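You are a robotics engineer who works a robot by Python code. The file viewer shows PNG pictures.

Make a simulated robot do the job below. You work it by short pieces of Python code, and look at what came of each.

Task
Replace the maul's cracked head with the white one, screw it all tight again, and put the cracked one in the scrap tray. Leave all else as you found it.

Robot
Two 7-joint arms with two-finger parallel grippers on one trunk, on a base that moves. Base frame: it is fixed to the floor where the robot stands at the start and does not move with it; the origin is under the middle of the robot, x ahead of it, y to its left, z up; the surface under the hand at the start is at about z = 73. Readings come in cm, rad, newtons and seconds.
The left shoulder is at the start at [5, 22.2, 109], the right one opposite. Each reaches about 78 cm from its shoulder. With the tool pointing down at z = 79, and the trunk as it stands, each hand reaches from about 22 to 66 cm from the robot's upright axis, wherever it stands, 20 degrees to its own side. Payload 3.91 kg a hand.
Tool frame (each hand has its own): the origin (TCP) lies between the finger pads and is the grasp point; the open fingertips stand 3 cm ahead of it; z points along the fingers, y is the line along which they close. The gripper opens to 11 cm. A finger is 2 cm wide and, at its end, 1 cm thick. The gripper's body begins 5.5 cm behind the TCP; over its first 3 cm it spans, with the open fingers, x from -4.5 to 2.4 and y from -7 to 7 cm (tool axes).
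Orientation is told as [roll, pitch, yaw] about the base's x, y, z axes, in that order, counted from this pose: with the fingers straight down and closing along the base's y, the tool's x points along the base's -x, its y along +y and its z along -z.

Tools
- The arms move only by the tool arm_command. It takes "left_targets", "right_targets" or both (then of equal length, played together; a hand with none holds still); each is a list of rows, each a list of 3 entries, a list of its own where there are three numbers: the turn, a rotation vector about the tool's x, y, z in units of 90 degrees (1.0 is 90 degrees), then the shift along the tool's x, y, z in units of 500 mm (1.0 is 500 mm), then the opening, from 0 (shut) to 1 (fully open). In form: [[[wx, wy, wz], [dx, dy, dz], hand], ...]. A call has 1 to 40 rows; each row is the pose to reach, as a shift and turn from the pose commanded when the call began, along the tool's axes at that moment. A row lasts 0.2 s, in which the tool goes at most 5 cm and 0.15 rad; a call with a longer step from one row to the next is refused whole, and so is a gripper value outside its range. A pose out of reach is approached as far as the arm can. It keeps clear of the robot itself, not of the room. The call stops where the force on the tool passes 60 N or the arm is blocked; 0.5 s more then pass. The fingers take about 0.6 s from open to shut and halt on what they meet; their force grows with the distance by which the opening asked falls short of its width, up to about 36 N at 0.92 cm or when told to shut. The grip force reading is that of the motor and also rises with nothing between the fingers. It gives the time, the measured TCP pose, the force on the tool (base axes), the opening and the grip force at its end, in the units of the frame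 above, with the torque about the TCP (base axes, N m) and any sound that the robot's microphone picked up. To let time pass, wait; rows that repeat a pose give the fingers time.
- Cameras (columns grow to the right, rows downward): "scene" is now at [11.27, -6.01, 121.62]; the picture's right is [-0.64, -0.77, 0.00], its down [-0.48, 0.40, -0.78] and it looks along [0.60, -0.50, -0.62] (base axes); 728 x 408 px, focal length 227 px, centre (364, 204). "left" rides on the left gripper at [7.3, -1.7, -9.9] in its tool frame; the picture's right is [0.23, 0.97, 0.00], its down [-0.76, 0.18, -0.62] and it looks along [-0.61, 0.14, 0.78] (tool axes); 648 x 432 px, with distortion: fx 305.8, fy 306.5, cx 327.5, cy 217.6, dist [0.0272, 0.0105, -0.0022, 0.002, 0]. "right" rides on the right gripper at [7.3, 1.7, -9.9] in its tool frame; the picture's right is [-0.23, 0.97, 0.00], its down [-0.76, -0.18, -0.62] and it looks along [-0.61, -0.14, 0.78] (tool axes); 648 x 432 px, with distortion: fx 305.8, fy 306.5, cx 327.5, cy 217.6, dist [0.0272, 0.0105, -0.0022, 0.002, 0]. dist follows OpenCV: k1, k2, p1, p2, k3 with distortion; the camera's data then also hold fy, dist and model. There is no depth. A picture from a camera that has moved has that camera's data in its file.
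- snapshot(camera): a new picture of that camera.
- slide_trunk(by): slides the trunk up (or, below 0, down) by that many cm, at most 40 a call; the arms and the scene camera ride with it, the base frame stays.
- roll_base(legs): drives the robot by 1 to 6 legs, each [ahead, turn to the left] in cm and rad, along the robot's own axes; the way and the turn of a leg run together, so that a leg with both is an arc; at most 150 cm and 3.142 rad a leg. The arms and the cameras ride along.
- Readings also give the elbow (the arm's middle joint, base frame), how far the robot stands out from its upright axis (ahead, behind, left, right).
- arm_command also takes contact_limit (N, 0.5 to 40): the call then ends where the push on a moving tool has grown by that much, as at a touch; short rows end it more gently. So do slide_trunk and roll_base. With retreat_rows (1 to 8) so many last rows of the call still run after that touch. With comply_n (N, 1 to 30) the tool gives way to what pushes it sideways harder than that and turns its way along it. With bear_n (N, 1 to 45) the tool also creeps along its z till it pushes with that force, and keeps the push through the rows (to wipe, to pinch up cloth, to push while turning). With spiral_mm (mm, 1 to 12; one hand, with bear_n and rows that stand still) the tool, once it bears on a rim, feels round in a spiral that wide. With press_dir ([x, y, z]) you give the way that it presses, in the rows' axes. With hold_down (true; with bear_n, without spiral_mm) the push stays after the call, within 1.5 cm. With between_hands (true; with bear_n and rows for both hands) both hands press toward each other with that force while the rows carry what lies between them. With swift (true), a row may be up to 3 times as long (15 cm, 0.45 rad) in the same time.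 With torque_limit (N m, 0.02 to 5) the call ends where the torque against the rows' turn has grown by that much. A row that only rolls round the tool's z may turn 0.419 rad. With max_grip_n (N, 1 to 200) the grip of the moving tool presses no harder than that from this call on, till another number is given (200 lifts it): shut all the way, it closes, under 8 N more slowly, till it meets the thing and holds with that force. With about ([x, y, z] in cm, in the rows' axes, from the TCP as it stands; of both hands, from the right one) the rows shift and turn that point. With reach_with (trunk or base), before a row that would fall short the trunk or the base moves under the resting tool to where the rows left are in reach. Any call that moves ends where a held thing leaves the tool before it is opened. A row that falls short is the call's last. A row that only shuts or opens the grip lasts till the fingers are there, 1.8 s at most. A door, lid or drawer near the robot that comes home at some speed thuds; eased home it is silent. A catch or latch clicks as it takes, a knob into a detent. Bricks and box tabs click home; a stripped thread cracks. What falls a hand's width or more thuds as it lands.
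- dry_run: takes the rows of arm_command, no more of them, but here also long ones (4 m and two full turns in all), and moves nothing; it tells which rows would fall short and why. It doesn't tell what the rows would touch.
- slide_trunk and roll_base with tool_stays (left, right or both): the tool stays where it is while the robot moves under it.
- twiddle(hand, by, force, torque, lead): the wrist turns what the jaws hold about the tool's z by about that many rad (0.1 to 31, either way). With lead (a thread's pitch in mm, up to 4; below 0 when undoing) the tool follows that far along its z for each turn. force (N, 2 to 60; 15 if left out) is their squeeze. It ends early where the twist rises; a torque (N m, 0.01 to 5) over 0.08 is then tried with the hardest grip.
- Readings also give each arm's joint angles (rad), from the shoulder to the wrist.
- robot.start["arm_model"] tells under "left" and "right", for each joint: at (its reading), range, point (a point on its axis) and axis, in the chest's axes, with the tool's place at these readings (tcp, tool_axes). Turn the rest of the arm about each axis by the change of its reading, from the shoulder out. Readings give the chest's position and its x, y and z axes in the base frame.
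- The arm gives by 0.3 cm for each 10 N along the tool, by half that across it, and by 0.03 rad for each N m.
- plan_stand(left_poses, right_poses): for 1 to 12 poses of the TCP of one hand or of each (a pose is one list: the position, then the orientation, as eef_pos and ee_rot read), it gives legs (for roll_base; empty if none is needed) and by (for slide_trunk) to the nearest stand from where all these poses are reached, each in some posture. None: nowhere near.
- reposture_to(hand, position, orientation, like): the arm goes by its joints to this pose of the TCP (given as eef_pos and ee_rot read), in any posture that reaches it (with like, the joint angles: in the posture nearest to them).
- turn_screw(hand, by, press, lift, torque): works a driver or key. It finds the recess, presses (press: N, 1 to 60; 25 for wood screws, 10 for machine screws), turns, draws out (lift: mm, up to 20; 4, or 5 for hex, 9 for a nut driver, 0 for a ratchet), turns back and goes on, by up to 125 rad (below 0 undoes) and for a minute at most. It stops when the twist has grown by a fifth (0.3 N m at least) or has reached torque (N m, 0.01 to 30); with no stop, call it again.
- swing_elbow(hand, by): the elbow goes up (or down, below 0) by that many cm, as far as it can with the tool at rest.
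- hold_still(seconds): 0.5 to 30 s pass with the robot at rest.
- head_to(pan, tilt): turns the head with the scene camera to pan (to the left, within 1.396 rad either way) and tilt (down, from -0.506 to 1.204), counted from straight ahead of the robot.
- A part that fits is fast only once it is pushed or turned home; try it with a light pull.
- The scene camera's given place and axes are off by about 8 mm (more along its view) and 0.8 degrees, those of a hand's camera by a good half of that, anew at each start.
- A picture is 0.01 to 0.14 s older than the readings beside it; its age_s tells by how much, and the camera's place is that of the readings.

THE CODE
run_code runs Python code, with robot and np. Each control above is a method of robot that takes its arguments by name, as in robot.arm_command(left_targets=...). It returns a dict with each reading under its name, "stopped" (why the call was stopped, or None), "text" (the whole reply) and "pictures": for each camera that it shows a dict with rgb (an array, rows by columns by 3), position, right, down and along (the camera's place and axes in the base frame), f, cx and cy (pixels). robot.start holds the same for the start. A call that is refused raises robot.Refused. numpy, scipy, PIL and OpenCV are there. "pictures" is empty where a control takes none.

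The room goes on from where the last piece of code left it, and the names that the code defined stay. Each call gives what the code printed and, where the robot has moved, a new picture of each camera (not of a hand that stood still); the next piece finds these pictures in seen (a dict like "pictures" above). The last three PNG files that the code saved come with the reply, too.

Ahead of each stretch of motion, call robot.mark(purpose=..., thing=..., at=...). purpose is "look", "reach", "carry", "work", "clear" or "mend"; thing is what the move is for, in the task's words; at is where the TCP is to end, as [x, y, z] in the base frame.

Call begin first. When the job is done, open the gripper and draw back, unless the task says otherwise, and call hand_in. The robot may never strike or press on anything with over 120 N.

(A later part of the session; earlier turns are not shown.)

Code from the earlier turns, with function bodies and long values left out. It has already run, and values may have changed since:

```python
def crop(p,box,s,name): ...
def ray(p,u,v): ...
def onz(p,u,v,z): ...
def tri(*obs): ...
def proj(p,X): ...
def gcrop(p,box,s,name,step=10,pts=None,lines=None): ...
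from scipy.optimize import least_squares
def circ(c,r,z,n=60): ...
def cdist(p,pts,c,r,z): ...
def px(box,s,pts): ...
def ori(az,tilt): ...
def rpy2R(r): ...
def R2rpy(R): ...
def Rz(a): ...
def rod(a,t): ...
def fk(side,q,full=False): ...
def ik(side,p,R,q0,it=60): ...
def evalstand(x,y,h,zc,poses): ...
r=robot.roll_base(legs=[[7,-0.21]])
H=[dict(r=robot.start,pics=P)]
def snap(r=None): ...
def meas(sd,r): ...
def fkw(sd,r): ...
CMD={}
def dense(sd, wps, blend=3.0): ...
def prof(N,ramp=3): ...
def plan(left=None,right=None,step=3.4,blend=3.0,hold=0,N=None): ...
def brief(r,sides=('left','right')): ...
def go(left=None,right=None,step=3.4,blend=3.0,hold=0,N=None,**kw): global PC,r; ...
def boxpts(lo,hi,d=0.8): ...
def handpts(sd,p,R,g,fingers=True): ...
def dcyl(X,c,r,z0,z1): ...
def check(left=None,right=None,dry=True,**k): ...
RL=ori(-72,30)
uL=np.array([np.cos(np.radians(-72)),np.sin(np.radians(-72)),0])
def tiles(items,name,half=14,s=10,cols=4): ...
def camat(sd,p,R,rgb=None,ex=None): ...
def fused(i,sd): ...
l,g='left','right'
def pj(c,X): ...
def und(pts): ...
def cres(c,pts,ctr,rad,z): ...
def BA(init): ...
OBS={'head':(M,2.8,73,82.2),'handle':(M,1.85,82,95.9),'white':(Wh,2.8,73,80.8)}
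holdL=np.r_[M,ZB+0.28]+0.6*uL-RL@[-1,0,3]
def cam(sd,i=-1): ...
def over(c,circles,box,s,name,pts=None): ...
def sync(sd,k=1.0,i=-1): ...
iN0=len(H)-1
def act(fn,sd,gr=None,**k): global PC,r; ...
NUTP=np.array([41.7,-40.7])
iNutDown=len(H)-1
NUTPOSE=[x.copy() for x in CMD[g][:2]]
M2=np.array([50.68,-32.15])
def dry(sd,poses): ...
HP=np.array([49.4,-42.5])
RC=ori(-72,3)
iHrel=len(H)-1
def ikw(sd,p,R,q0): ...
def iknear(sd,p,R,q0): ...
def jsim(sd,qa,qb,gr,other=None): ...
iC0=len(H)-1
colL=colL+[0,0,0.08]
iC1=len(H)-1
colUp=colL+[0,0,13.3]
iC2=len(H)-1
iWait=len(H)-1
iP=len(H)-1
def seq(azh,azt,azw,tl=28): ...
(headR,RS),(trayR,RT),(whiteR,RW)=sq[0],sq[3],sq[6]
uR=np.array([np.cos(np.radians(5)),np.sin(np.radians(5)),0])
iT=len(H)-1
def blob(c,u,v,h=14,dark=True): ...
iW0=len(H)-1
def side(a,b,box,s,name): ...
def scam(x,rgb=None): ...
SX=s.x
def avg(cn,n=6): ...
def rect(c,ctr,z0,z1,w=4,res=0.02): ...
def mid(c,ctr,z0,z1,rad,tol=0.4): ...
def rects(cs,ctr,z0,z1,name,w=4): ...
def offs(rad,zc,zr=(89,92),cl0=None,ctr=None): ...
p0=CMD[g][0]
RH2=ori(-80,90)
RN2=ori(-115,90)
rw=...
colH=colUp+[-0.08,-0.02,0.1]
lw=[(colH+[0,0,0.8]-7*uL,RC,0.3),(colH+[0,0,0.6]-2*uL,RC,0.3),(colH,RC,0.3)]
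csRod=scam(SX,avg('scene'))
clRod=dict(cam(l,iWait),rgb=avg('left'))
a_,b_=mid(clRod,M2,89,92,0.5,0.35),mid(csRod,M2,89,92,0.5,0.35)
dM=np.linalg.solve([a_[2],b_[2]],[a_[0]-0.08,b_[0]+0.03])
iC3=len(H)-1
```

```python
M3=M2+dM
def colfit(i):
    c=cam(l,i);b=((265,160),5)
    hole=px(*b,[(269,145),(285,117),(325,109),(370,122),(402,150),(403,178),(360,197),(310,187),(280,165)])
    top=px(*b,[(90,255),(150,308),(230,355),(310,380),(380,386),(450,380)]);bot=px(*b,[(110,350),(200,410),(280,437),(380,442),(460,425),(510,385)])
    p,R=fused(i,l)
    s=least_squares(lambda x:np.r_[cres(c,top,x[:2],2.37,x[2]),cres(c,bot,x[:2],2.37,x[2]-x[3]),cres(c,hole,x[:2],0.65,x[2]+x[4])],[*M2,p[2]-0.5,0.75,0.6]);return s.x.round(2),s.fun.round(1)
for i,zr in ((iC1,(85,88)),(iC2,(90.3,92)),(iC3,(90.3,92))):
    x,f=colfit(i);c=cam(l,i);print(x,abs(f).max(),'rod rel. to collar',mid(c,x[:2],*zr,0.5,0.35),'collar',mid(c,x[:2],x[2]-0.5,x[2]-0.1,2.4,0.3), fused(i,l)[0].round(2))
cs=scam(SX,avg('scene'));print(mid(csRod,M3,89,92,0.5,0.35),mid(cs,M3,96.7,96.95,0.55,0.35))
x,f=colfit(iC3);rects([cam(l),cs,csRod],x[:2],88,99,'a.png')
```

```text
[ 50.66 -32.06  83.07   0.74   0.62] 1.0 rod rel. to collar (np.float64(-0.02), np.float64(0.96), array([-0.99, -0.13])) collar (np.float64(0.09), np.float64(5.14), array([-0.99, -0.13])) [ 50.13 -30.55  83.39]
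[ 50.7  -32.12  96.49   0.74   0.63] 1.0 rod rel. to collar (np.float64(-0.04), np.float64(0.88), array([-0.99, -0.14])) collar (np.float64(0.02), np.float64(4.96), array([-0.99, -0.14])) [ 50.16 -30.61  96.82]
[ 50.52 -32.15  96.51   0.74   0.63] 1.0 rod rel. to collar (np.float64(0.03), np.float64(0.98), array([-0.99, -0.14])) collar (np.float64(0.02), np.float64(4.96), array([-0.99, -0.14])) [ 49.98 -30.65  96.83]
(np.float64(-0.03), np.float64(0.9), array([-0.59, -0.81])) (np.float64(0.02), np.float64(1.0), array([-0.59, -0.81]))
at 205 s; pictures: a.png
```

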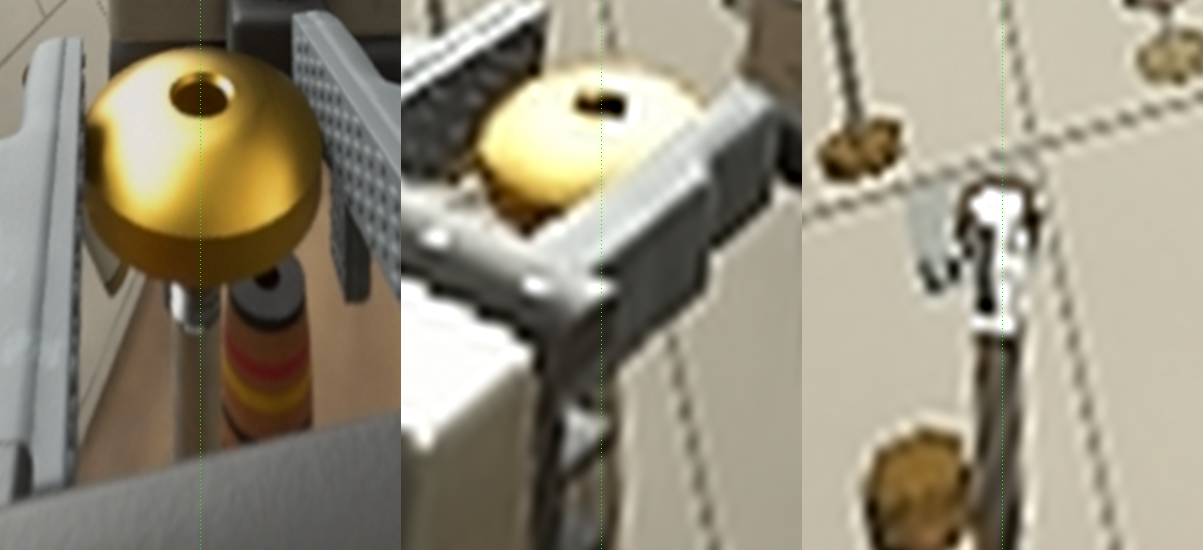

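```python
p0=CMD[l][0].copy()
go([(p0+[0.08,0.02,-0.4],None,0.3),(p0+[0.08,0.02,-3.2],None,0.3)],N=10,blend=0,contact_limit=3)
if not r['stopped']:
    go([([50.06,-30.5,84.0],None,0.3)],N=14,contact_limit=5)
    if not r['stopped']: go([([50.06,-30.5,83.0],None,0.3)],N=5,contact_limit=3)
iC4=len(H)-1
side(H[iC1]['pics'][l],PC[l],(265,140,395,300),5,'a.png')
```

```text
t 207.4 stopped: None trunk [-33.3, 15.0]
left pos [ 50.   -30.62  93.62] cmd [ 50.14 -30.49  93.69] fk [ 50.04 -30.59  93.73] dR [ 0.005 -0.002  0.001] 
   F [-1.2, 0.1, -2.9] T [0.03, 0.02, 0.0] w 4.65 grip 36.6 q [0.642, -0.044, -0.923, 1.531, -2.585, 0.419, -0.047] elbow [34.24, 13.09, 86.05]
right pos [ 49.38 -42.41  85.87] cmd [ 49.4 -42.5  86. ] fk [ 49.49 -42.45  85.89] dR [ 0.     0.003 -0.001] 
   F [0.5, 0.3, 0.1] T [0.03, 0.02, 0.0] w 5.36 grip 0.0 q [1.037, 0.806, -0.871, 1.442, 1.164, -1.801, -1.499] elbow [21.46, -47.65, 99.23]
  >> left joints allow a turn about the tool's z of: [3.491, -0.873]
t 211.8 stopped: None trunk [-33.3, 15.0]
left pos [ 49.95 -30.45  84.03] cmd [ 50.06 -30.5   84.  ] fk [ 49.99 -30.49  83.98] dR [ 0.005 -0.002  0.005] 
   F [1.9, -0.4, -1.9] T [0.04, -0.01, 0.02] w 4.65 grip 36.0 q [0.616, 0.003, -1.087, 1.311, -2.47, 0.103, -0.138] elbow [33.75, 14.48, 85.28]
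right pos [ 49.39 -42.42  85.86] cmd [ 49.4 -42.5  86. ] fk [ 49.5  -42.45  85.88] dR [ 0.     0.003 -0.001] 
   F [-0.4, 0.2, 1.4] T [-0.02, 0.03, -0.02] w 5.36 grip 0.1 q [1.037, 0.806, -0.871, 1.442, 1.164, -1.801, -1.499] elbow [21.97, -47.59, 99.0]
  >> left joints allow a turn about the tool's z of: [3.316, -1.396]
t 213.3 stopped: stopped in row 5 (left hand): the force on the tool changed by as much as was asked; the commanded pose now lies on the row's line, as far along as the tool got trunk [-33.3, 14.9]
left pos [ 49.91 -30.48  83.42] cmd [ 49.91 -30.48  83.42] fk [ 50.03 -30.53  83.4 ] dR [0. 0. 0.] 
   F [-0.8, -0.3, -0.4] T [-0.03, -0.04, 0.0] w 4.64 grip 36.4 q [0.623, 0.003, -1.105, 1.288, -2.456, 0.077, -0.14] elbow [33.74, 14.32, 85.51]
right pos [ 49.37 -42.41  85.86] cmd [ 49.4 -42.5  86. ] fk [ 49.43 -42.43  85.8 ] dR [ 0.     0.003 -0.001] 
   F [0.3, -0.1, -0.2] T [0.01, 0.02, -0.02] w 5.36 grip 0.0 q [1.035, 0.806, -0.871, 1.442, 1.164, -1.801, -1.499] elbow [21.7, -47.55, 98.92]
  >> left joints allow a turn about the tool's z of: [3.316, -1.571]
  >> stopped in row 5 (left hand): the force on the tool changed by as much as was asked; the commanded pose now lies on the row's line, as far along as the tool got
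at 213 s; pictures: scene, left, a.png
```

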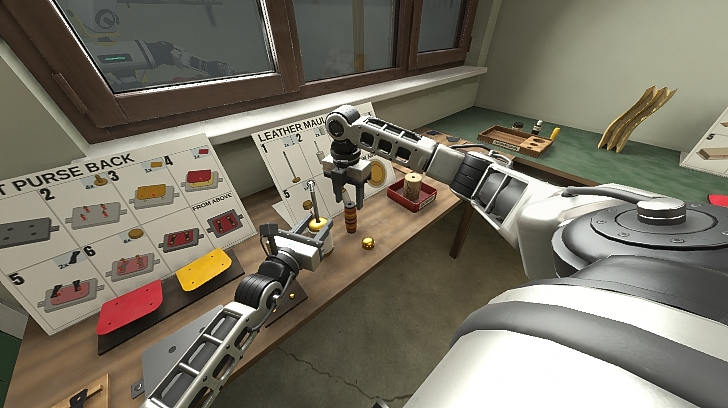

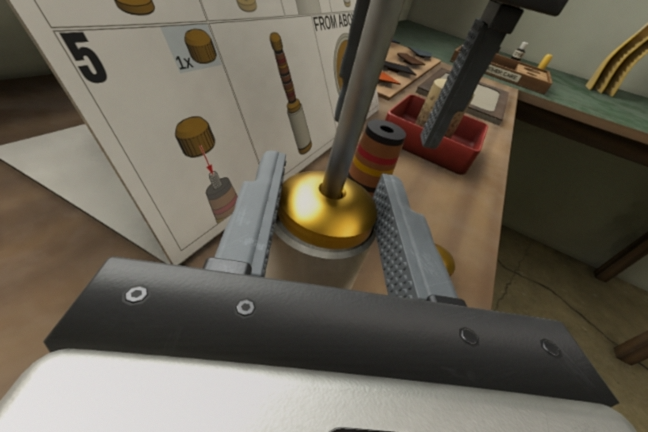

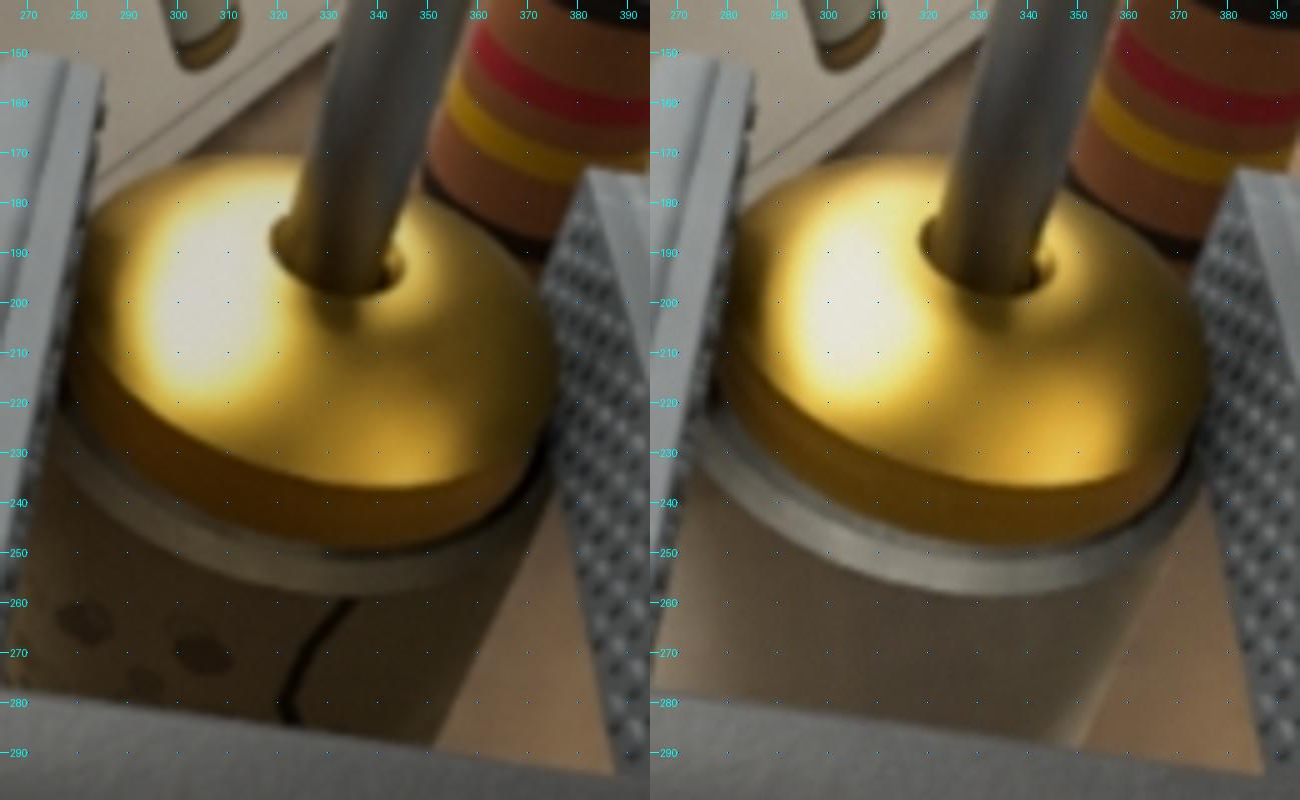

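```python
ob=[]
for sd,i in [(g,iC0),(l,iC0),(g,iP),(l,iT),(g,iW0),(g,iC3),(l,iC4)]:
    c=cam(sd,i);u,v=pj(c,np.r_[HP,83.2])[0];ob.append((c,u,v,[(u,v)]))
tiles(ob,'b.png',20,8)
sync(l);sync(g,0.7);OBS['head']=(M3,2.8,73,82.2);OBS['rod']=(M3,0.5,73,94.9)
hold2=holdL+np.r_[dM,0]+[0,-0.05,-0.03]
robot.mark(purpose='reach',thing="maul's foot and handle",at=hold2.round(1).tolist())
go([(None,None,0.64)],N=1)
lw=[(hold2+[0,0,2.0],ori(-72,27),0.66),(hold2,RL,0.6)];rw=[(np.r_[HP,80.4],RH2,0.42)]
check(lw,rw,step=2.2,blend=1)
```

```text
t 213.9 stopped: None trunk [-33.3, 14.9]
left pos [ 49.9  -30.48  83.41] cmd [ 49.96 -30.57  83.37] fk [ 50.03 -30.53  83.41] dR [-0. -0. -0.] 
   F [0.2, -0.8, -0.3] T [-0.02, 0.03, 0.0] w 7.04 grip 0.0 q [0.623, 0.003, -1.105, 1.288, -2.456, 0.077, -0.14] elbow [33.74, 14.32, 85.51]
right pos [ 49.38 -42.41  85.88] cmd [ 49.42 -42.45  85.9 ] fk [ 49.48 -42.44  85.9 ] dR [ 0.001  0.001 -0.001] 
   F [0.6, -0.3, 0.3] T [0.01, -0.02, -0.01] w 5.36 grip 0.1 q [1.037, 0.806, -0.871, 1.442, 1.164, -1.801, -1.499] elbow [21.62, -47.38, 99.16]
  >> left joints allow a turn about the tool's z of: [3.316, -1.571]
8 rows {'hands': (6.76, 4), 'left-bench': (0.25, 7), 'left-head': (0.47, 7), 'left-nut': (5.89, 6), 'left-rod': (2.77, 7), 'left-handle': (6.04, 5), 'left-old': (29.65, 5), 'left-sheet': (5.27, 7), 'right-bench': (4.2, 7), 'right-head': (4.6, 7), 'right-nut': (3.37, 7), 'right-rod': (5.0, 0), 'right-handle': (0.56, 7), 'right-old': (14.47, 7), 'right-sheet': (6.73, 7)}
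every row is in reach
at 214 s; pictures: scene, left, b.png
```

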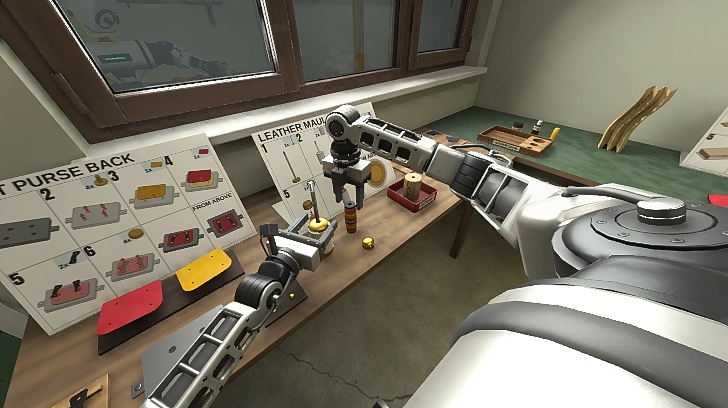

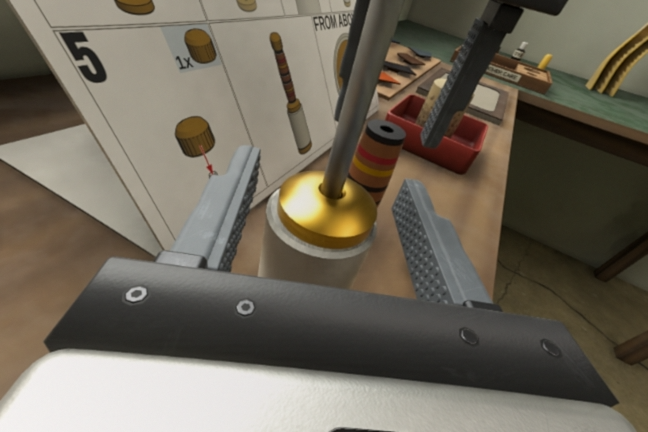

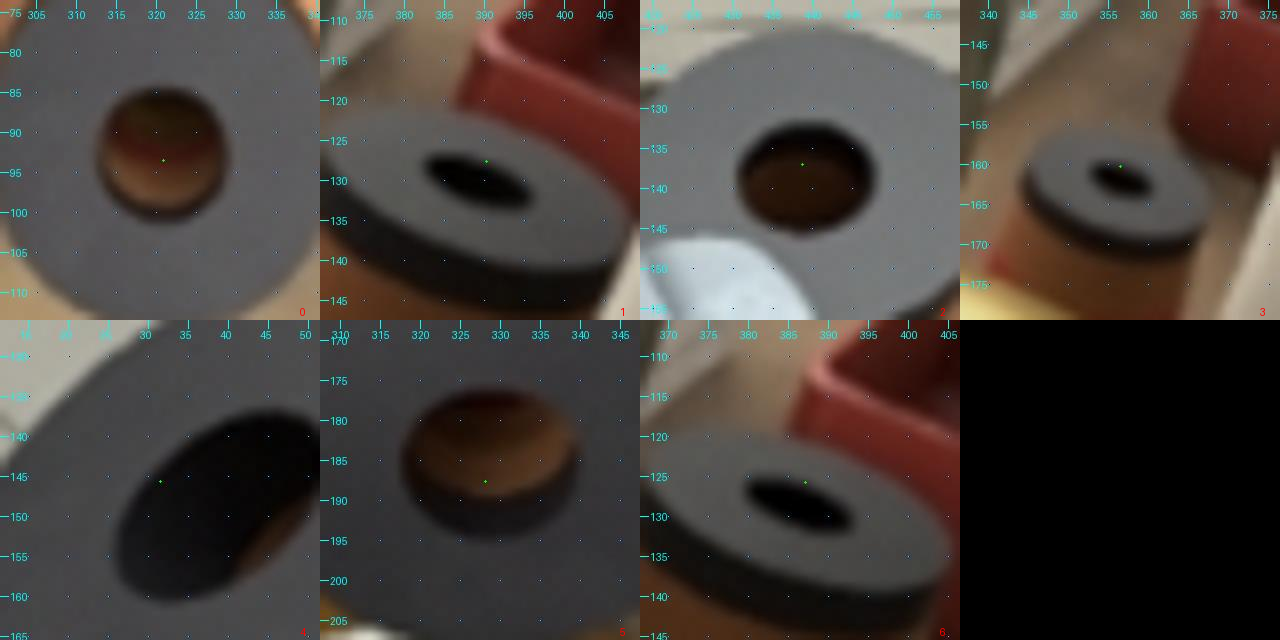

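```python
X,e=tri(*[(o[0],*uv) for o,uv in zip(ob,[(320.8,92.8),(389.2,130),(439.2,138.8),(356.6,161.9),(39.5,149),(328.6,185.6),(386.3,128.7)])]);print(X,e)
rw=[(np.r_[X[:2],80.4],RH2,0.42)]
go(lw,rw,step=2.2,blend=1);iH5=len(H)-1
side(H[iHrel]['pics'][l],PC[l],(230,0,510,290),2.4,'a.png')
side(H[iHrel]['pics'][g],PC[g],(260,110,400,310),4,'b.png')
```

```text
[ 49.38 -42.52  82.99] [0.03, 0.04, 0.03, 0.05, 0.04, 0.03, 0.02]
t 216.4 stopped: None trunk [-33.3, 14.9]
left pos [ 50.12 -30.68  75.79] cmd [ 50.06 -30.81  75.82] fk [ 50.17 -30.61  75.81] dR [ 0.003  0.002 -0.001] 
   F [1.6, 0.1, -0.4] T [0.01, -0.03, 0.01] w 6.51 grip 0.1 q [0.649, -0.096, -1.052, 1.173, -2.541, 0.56, -0.105] elbow [33.91, 11.42, 86.21]
right pos [ 49.37 -42.51  80.35] cmd [ 49.38 -42.52  80.4 ] fk [ 49.47 -42.53  80.34] dR [ 0.002  0.005 -0.001] 
   F [0.6, -0.6, -0.1] T [0.0, 0.04, 0.0] w 4.78 grip 0.0 q [0.946, 0.789, -0.897, 1.391, 1.117, -1.679, -1.529] elbow [21.12, -47.01, 97.09]
  >> left joints allow a turn about the tool's z of: [4.014, -0.873]
  >> right joints allow a turn about the tool's z of: [4.887, -1.396]
at 216 s; pictures: scene, right, left, a.png, b.png
```

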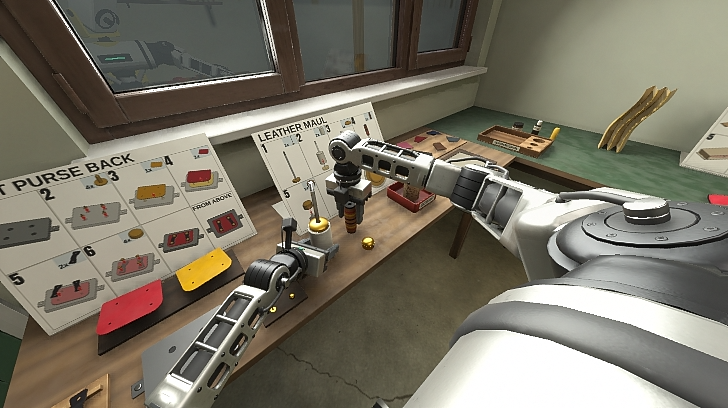

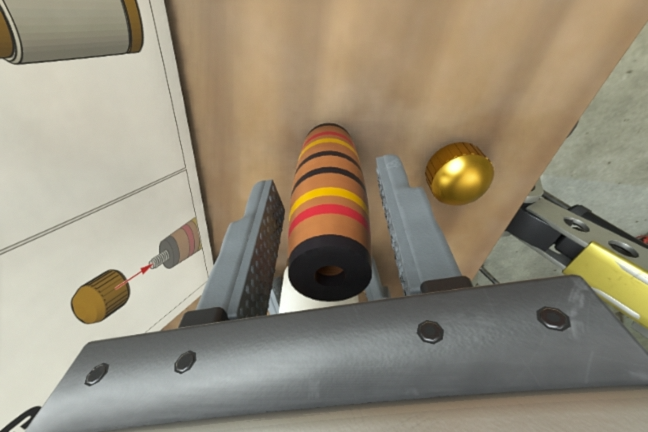

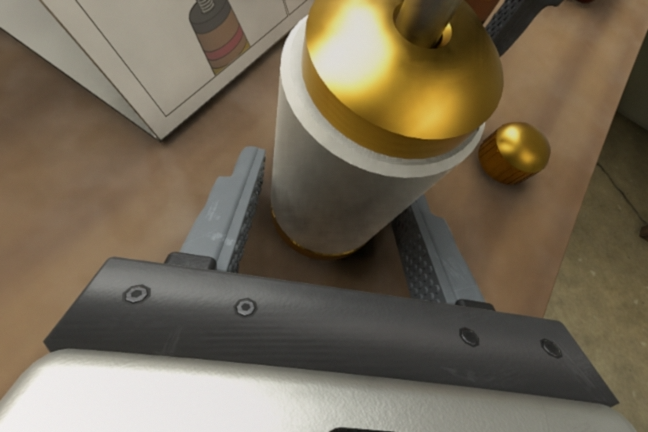

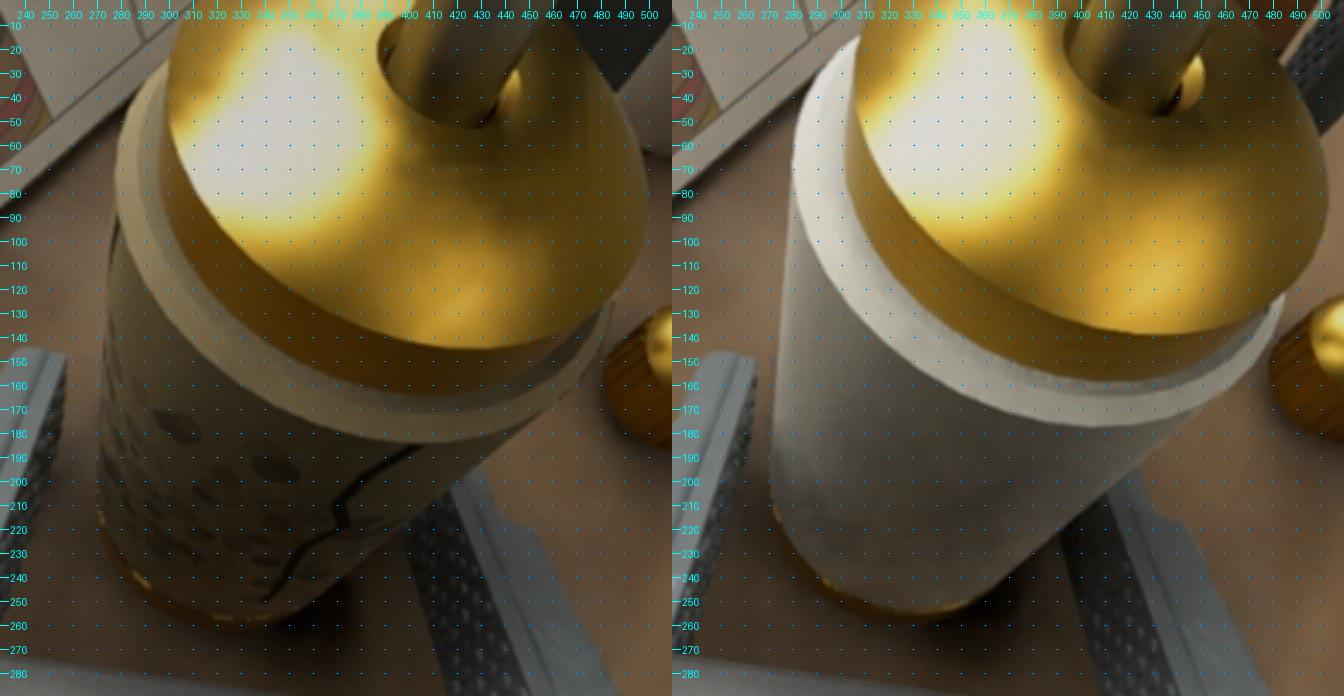

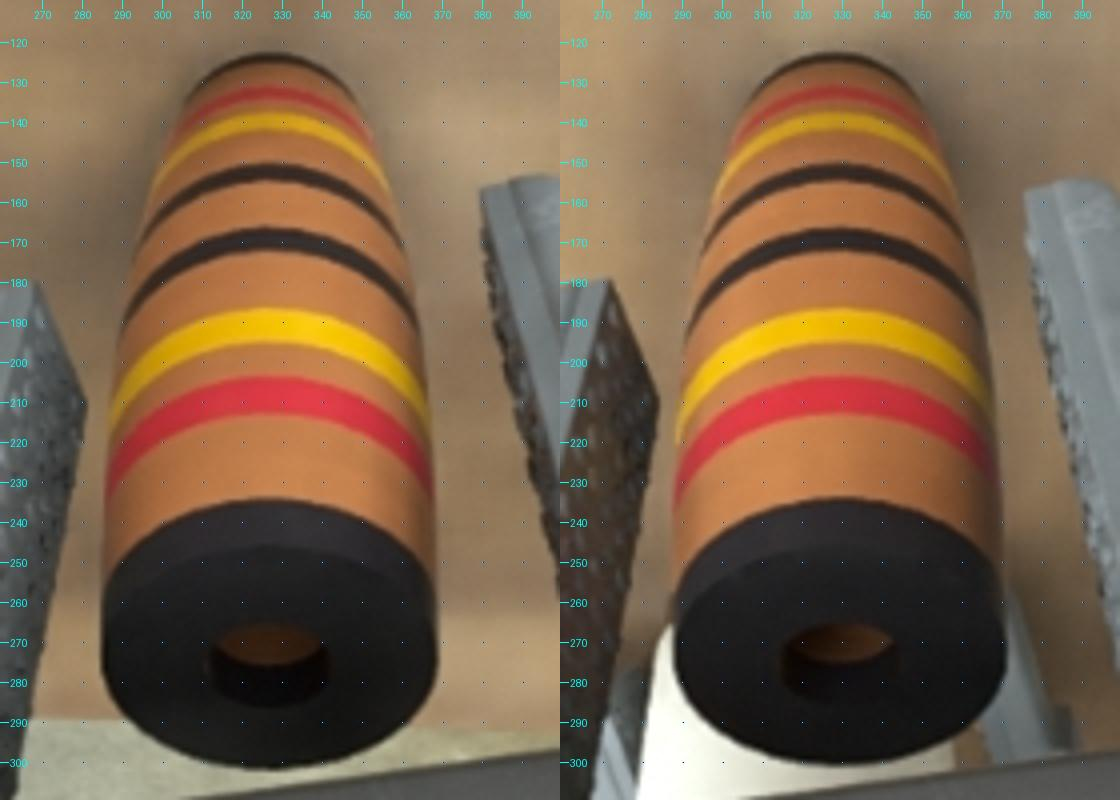

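```python
go([(CMD[l][0]+0.15*uL,None,0.53),(None,None,0.38)],[(CMD[g][0]+0.06*RH2[:,1],None,0.34),(None,None,0.2)],N=4,blend=0);iH6=len(H)-1
OBS.pop('handle')
hovH=np.r_[M3,102.9]
rw=[(np.r_[HP,88],RH2,0.2),(np.r_[HP+[0.3,2.5],103.8],RH2,0.2),(hovH+[-0.2,-2,0.7],RH2,0.2),(hovH,RH2,0.2)]
check(right=rw,blend=2,step=3)
dry(g,[w[:2] for w in rw]+[(np.r_[M3,90.5],RH2),(np.r_[M2,100.5],RH2),([44,-38.5,100.5],RN2),(np.r_[NUTP,92],RN2),(np.r_[NUTP,76.3],RN2),(np.r_[NUTP,100],RN2),(np.r_[M2,98],RN2)])
csRod2=scam(SX,avg('scene'));print(mid(csRod,M3,87,92,0.5,0.35),mid(csRod2,M3,87,92,0.5,0.35))
side(H[iHrel]['pics'][g],PC[g],(260,110,400,310),4,'b.png')
```

```text
t 217.8 stopped: None trunk [-33.3, 14.9]
left pos [ 50.14 -30.98  75.93] cmd [ 50.11 -30.95  75.82] fk [ 50.21 -30.84  75.91] dR [ 0. -0. -0.] 
   F [1.0, 0.3, 0.6] T [0.03, -0.04, -0.01] w 5.49 grip 35.9 q [0.653, -0.103, -1.052, 1.164, -2.541, 0.557, -0.106] elbow [33.86, 11.49, 86.4]
right pos [ 49.4  -42.42  80.47] cmd [ 49.32 -42.53  80.4 ] fk [ 49.39 -42.52  80.3 ] dR [ 0.002  0.003 -0.001] 
   F [0.2, 0.3, -0.1] T [0.03, 0.01, -0.02] w 3.29 grip 34.0 q [0.944, 0.791, -0.897, 1.395, 1.117, -1.679, -1.527] elbow [21.12, -47.01, 97.09]
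  >> left joints allow a turn about the tool's z of: [4.014, -0.873]
  >> right joints allow a turn about the tool's z of: [4.887, -1.396]
13 rows {'hands': (7.54, 0), 'right-bench': (5.16, 0), 'right-head': (5.41, 0), 'right-nut': (4.77, 0), 'right-rod': (4.87, 3), 'right-old': (14.95, 0), 'right-sheet': (8.24, 0)}
every row is in reach
every row is in reach
(np.float64(-0.05), np.float64(0.9), array([-0.59, -0.81])) (np.float64(-0.03), np.float64(0.94), array([-0.59, -0.81]))
at 218 s; pictures: scene, right, left, b.png
```

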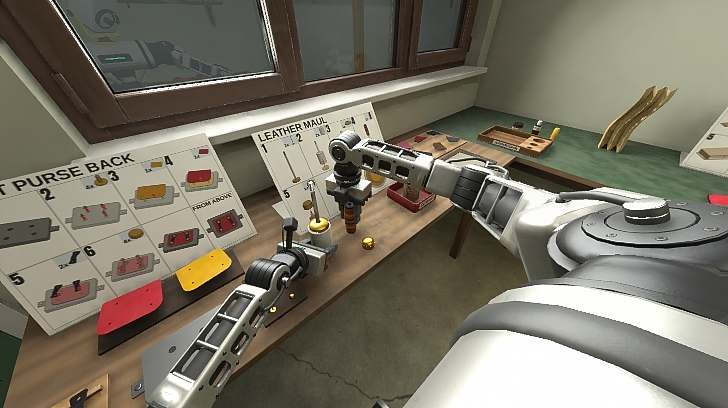

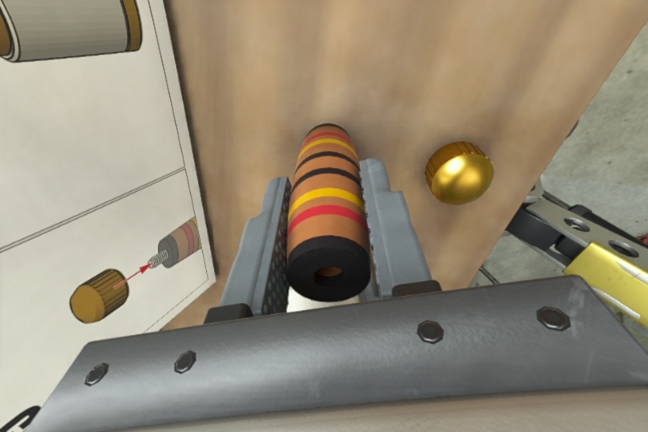

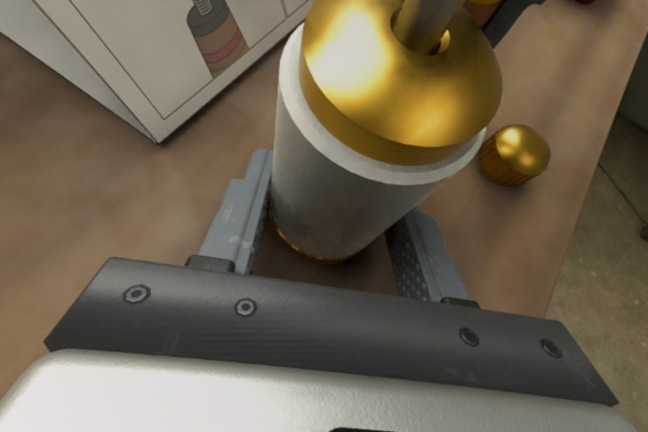

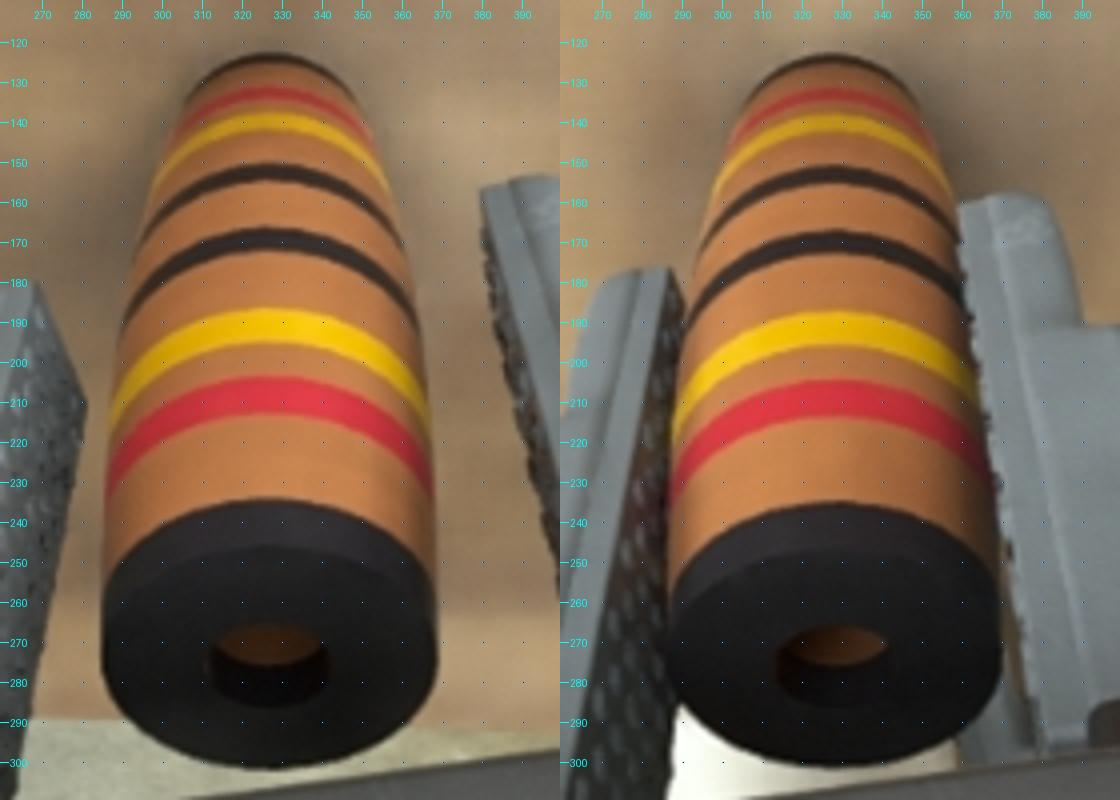

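```python
robot.mark(purpose='carry',thing="maul's handle",at=[*M3.round(1),90.9])
go(right=rw,blend=2,step=2.8);iH7=len(H)-1
def hoff(zb):
    cs=scam(SX,avg('scene'));c=dict(cam(g),rgb=avg('right',3))
    a1,a2=mid(cs,M3,zb+0.3,zb+1.5,1.45,0.3),mid(cs,M3,87,92,0.5,0.3)
    b1,b2=mid(c,M3,zb-0.6,zb-0.2,1.4,0.3),mid(c,M3,86,90,0.5,0.3)
    print(a1,a2,b1,b2,sep='\n');rects([cs,c],M3,85,101,'a.png')
    return np.linalg.solve([a1[2],b1[2]],[a1[0]-a2[0],b1[0]-b2[0]])
def hfk():
    p,R=fused(-1,g);p1,R1=fused(iH6,g);return (p+R@R1.T@(np.r_[X[:2],73.05]-p1)).round(2),(R@R1.T@[0,0,1]).round(4)
print(hfk(),M3);print(hoff(hfk()[0][2]))
```

```text
t 221.1 stopped: None trunk [-33.3, 14.9]
left pos [ 50.14 -30.99  75.93] cmd [ 50.11 -30.95  75.82] fk [ 50.18 -30.8   75.76] dR [ 0. -0. -0.] 
   F [1.0, 0.5, 0.2] T [-0.01, -0.05, 0.02] w 5.49 grip 36.3 q [0.651, -0.103, -1.052, 1.162, -2.541, 0.557, -0.106] elbow [33.86, 11.49, 86.4]
right pos [ 50.56 -32.11 103.  ] cmd [ 50.52 -32.11 102.9 ] fk [ 50.53 -32.12 102.9 ] dR [ 0.002  0.003 -0.001] 
   F [0.0, -0.5, -1.7] T [0.01, 0.01, -0.01] w 3.28 grip 33.6 q [1.792, 0.703, -1.48, 1.47, 1.723, -1.82, -1.164] elbow [26.11, -45.97, 114.58]
  >> right joints allow a turn about the tool's z of: [4.189, -1.745]
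(array([ 50.49, -32.15,  95.58]), array([3.e-04, 1.e-04, 1.e+00])) [ 50.5213626  -32.10852338]
(np.float64(-0.14), np.float64(3.04), array([-0.59, -0.81]))
(np.float64(-0.04), np.float64(0.92), array([-0.59, -0.81]))
(np.float64(-0.02), np.float64(2.96), array([ 1.  , -0.05]))
(np.float64(0.02), np.float64(1.0), array([ 1.  , -0.05]))
[-0.03263848  0.14723049]
at 221 s; pictures: scene, right, a.png
```

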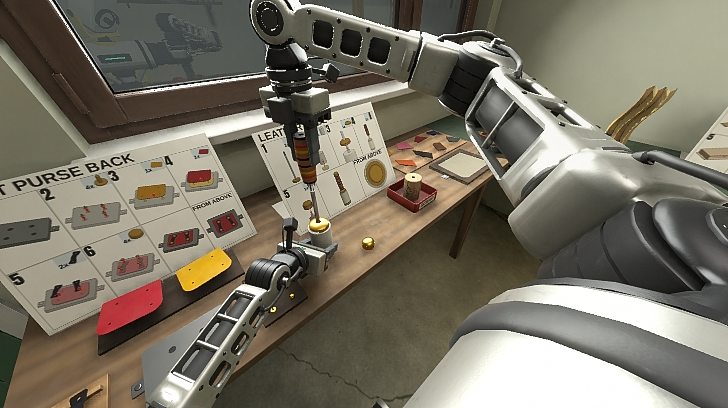

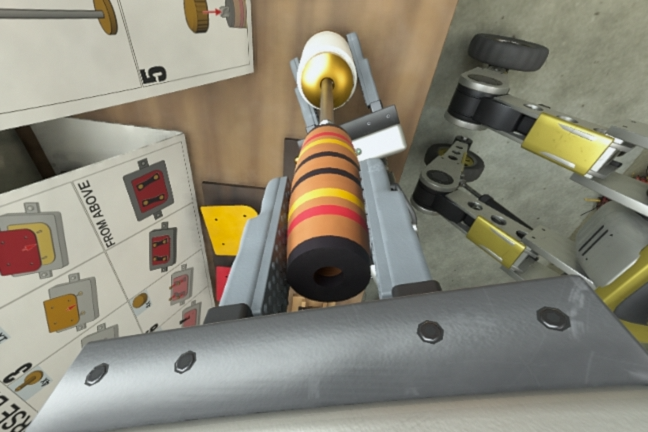

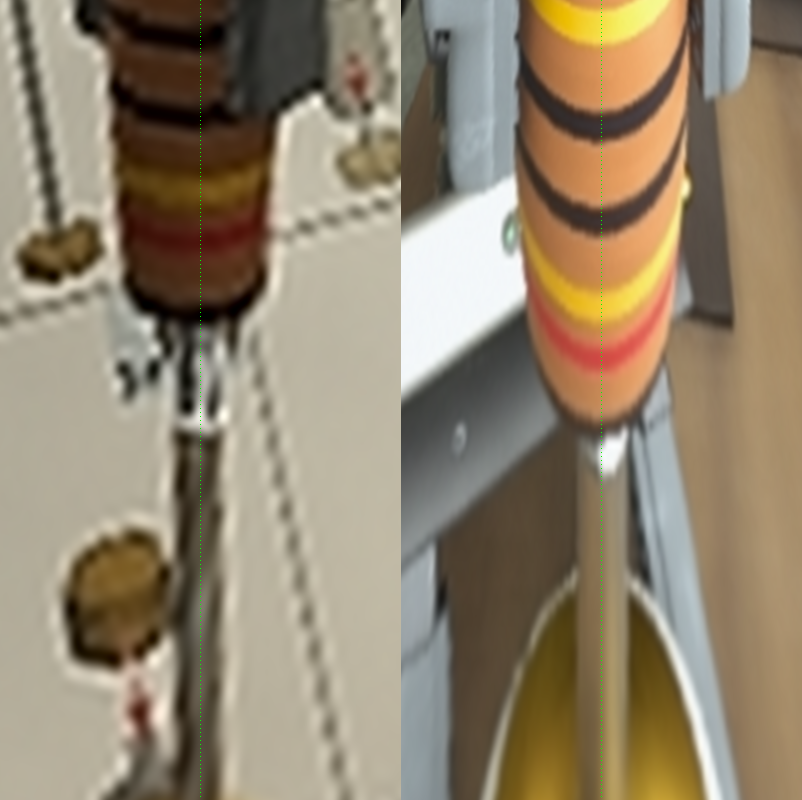

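```python
p0=CMD[g][0].copy();d=np.array([0.02,-0.09,0])
go(right=[(p0+d+[0,0,-0.35],None,0.2),(p0+d+[0,0,-3.2],None,0.2)],N=10,blend=0,contact_limit=3)
if not r['stopped']:
    go(right=[(np.r_[(p0+d)[:2],91.5],None,0.2)],N=12,contact_limit=7)
    if not r['stopped']: go(right=[(np.r_[(p0+d)[:2],90.4],None,0.2)],N=6,contact_limit=4)
iH8=len(H)-1
side(H[iN0]['pics'][l],PC[l],(260,0,520,200),2.6,'a.png')
```

```text
t 223.4 stopped: None trunk [-33.3, 14.9]
left pos [ 50.13 -30.99  75.93] cmd [ 50.11 -30.95  75.82] fk [ 50.18 -30.8   75.76] dR [ 0. -0. -0.] 
   F [0.5, -0.5, -0.1] T [0.0, -0.02, 0.05] w 5.49 grip 36.3 q [0.651, -0.103, -1.052, 1.162, -2.541, 0.557, -0.106] elbow [33.86, 11.49, 86.4]
right pos [ 50.57 -32.16  99.69] cmd [ 50.54 -32.2   99.7 ] fk [ 50.54 -32.2   99.65] dR [ 0.002  0.005 -0.001] 
   F [-0.4, 0.2, -1.3] T [0.0, 0.04, 0.0] w 3.28 grip 33.2 q [1.731, 0.724, -1.494, 1.511, 1.684, -1.763, -1.157] elbow [25.94, -46.15, 112.98]
  >> right joints allow a turn about the tool's z of: [4.189, -1.745]
t 227.2 stopped: None trunk [-33.3, 14.9]
left pos [ 50.13 -30.98  75.93] cmd [ 50.11 -30.95  75.82] fk [ 50.18 -30.82  75.91] dR [-0.002  0.002 -0.003] 
   F [-0.3, 1.1, 0.6] T [-0.04, 0.02, 0.01] w 5.49 grip 35.6 q [0.651, -0.103, -1.052, 1.162, -2.538, 0.552, -0.11] elbow [33.86, 11.49, 86.4]
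right pos [ 50.63 -32.26  91.54] cmd [ 50.54 -32.2   91.5 ] fk [ 50.6  -32.1   91.61] dR [ 0.     0.005 -0.001] 
   F [-0.3, -2.1, -0.2] T [-0.04, 0.03, 0.02] w 3.28 grip 33.1 q [1.597, 0.747, -1.562, 1.562, 1.59, -1.602, -1.143] elbow [25.51, -46.9, 109.61]
  >> right joints allow a turn about the tool's z of: [4.014, -1.745]
t 228.8 stopped: stopped in row 5 (right hand): the force on the tool changed by as much as was asked; the commanded pose now lies on the row's line, as far along as the tool got trunk [-33.4, 14.9]
left pos [ 50.13 -30.99  75.93] cmd [ 50.11 -30.95  75.82] fk [ 50.16 -30.79  75.85] dR [ 0.002  0.002 -0.003] 
   F [0.0, 0.6, 0.4] T [-0.01, -0.02, 0.0] w 5.49 grip 36.4 q [0.651, -0.103, -1.052, 1.162, -2.539, 0.555, -0.108] elbow [33.78, 11.3, 86.15]
right pos [ 50.57 -32.17  90.92] cmd [ 50.57 -32.17  90.92] fk [ 50.58 -32.15  90.98] dR [0. 0. 0.] 
   F [0.0, -0.7, -0.1] T [-0.03, 0.0, 0.0] w 3.28 grip 34.1 q [1.583, 0.75, -1.562, 1.562, 1.583, -1.59, -1.147] elbow [25.7, -46.79, 109.39]
  >> right joints allow a turn about the tool's z of: [4.014, -1.745]
  >> stopped in row 5 (right hand): the force on the tool changed by as much as was asked; the commanded pose now lies on the row's line, as far along as the tool got
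at 229 s; pictures: scene, right, a.png
```

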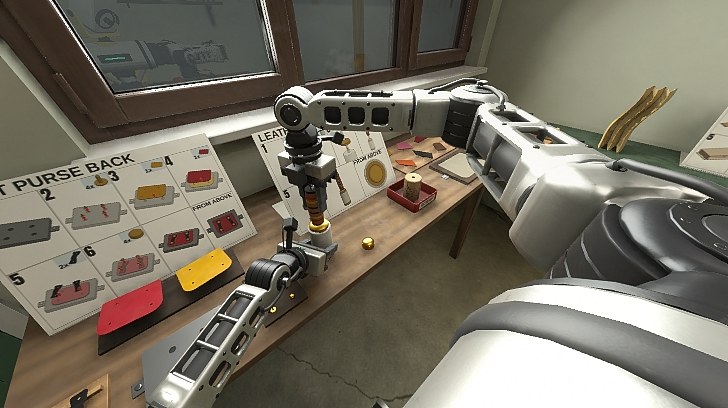

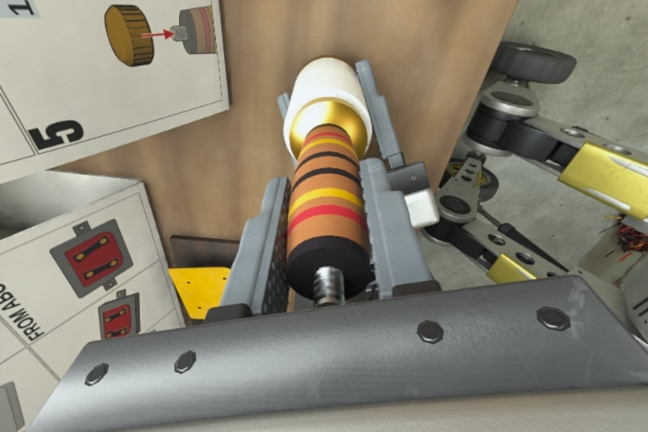

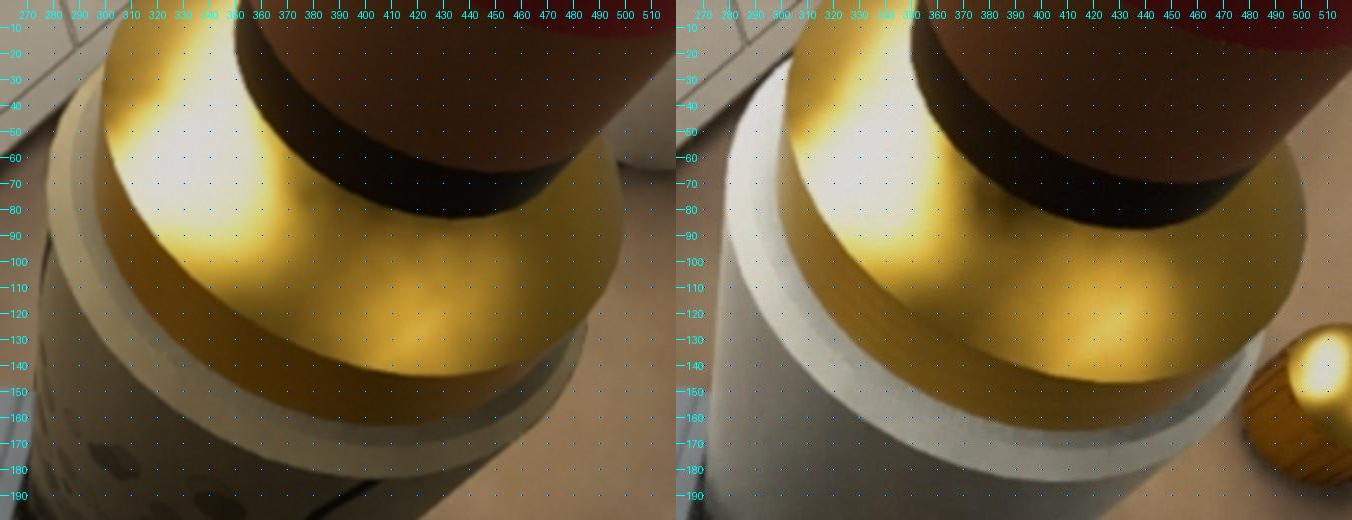

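```python
sync(g);RODXY=CMD[g][0][:2].copy();print(RODXY);OBS['handle']=(M3,1.85,82,94.9)
robot.mark(purpose='clear',thing="maul's handle",at=[*RODXY.round(1),100])
go(right=[(None,None,0.48)],N=1)
NP=NUTPOSE[0][:2]+(NUTPOSE[1]@[0,0,2.5])[:2];print(NP)
rw=[(np.r_[RODXY,100],RH2,0.52),([44,-39.5,99],ori(-105,90),0.52),(np.r_[NP,90],RN2,0.52),(np.r_[NP,76.45],RN2,0.44)]
check(right=rw,blend=2,step=3)
```

```text
[ 50.55460823 -32.20079112]
t 229.4 stopped: None trunk [-33.4, 14.9]
left pos [ 50.13 -30.99  75.93] cmd [ 50.11 -30.95  75.82] fk [ 50.16 -30.77  75.83] dR [ 0.003  0.001 -0.001] 
   F [0.9, -0.6, -0.3] T [0.03, -0.03, 0.02] w 5.49 grip 35.9 q [0.651, -0.103, -1.052, 1.162, -2.539, 0.557, -0.108] elbow [33.78, 11.3, 86.15]
right pos [ 50.57 -32.16  90.92] cmd [ 50.55 -32.2   90.98] fk [ 50.62 -32.12  90.99] dR [ 0.001 -0.    -0.001] 
   F [0.1, -0.3, -0.1] T [0.05, 0.01, 0.0] w 5.25 grip 0.1 q [1.583, 0.75, -1.562, 1.562, 1.583, -1.588, -1.147] elbow [25.7, -46.79, 109.39]
  >> right joints allow a turn about the tool's z of: [4.014, -1.745]
[ 41.73842132 -40.67625085]
17 rows {'hands': (3.1, 0), 'right-bench': (0.25, 16), 'right-head': (4.18, 16), 'right-nut': (0.7, 16), 'right-rod': (2.1, 4), 'right-old': (16.21, 16), 'right-handle': (0.79, 0), 'right-sheet': (12.17, 0)}
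every row is in reach
at 229 s; pictures: scene, right
```

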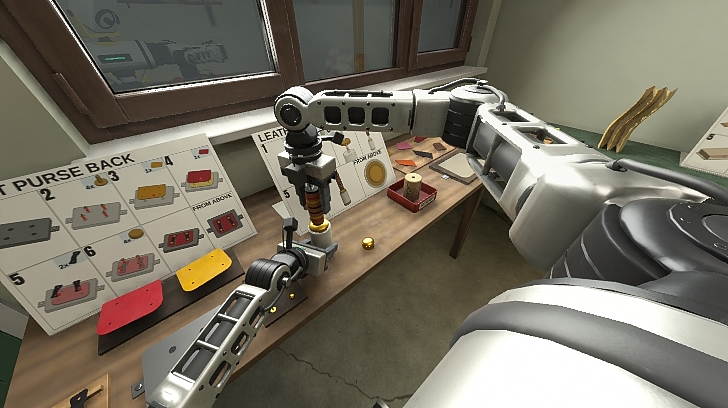

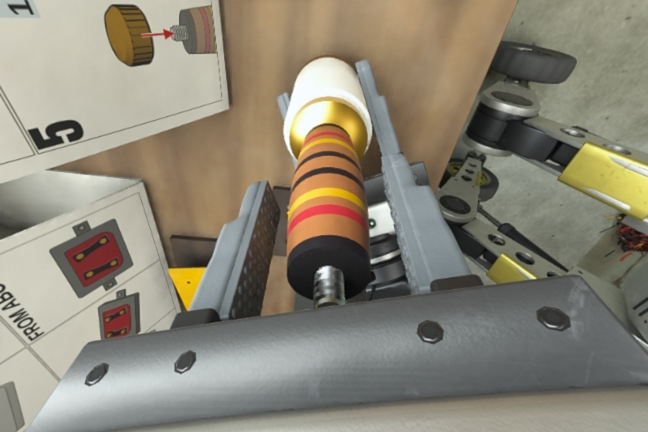

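```python
robot.mark(purpose='reach',thing="maul's nut",at=[*NP.round(1),76.5])
rw[-1]=(np.r_[NP,76.55],RN2,0.44)
go(right=rw,blend=2,step=2.8);iN5=len(H)-1
side(H[iNutDown+1]['pics'][g],PC[g],(265,135,395,245),5,'a.png')
```

```text
t 233.5 stopped: None trunk [-33.4, 14.9]
left pos [ 50.13 -30.99  75.93] cmd [ 50.11 -30.95  75.82] fk [ 50.17 -30.76  75.79] dR [ 0.003  0.001 -0.001] 
   F [1.2, 0.7, 0.0] T [0.03, -0.03, 0.02] w 5.49 grip 35.3 q [0.651, -0.103, -1.052, 1.162, -2.541, 0.557, -0.108] elbow [33.66, 11.23, 86.28]
right pos [ 41.64 -40.72  76.38] cmd [ 41.74 -40.68  76.55] fk [ 41.67 -40.62  76.45] dR [ 0.    -0.001 -0.001] 
   F [-0.4, -0.5, -0.4] T [-0.02, 0.01, 0.0] w 4.95 grip 0.0 q [1.309, 1.079, -1.686, 1.733, 1.386, -1.253, -0.654] elbow [16.48, -51.33, 104.85]
  >> right joints allow a turn about the tool's z of: [3.665, -2.269]
at 233 s; pictures: scene, right, a.png
```

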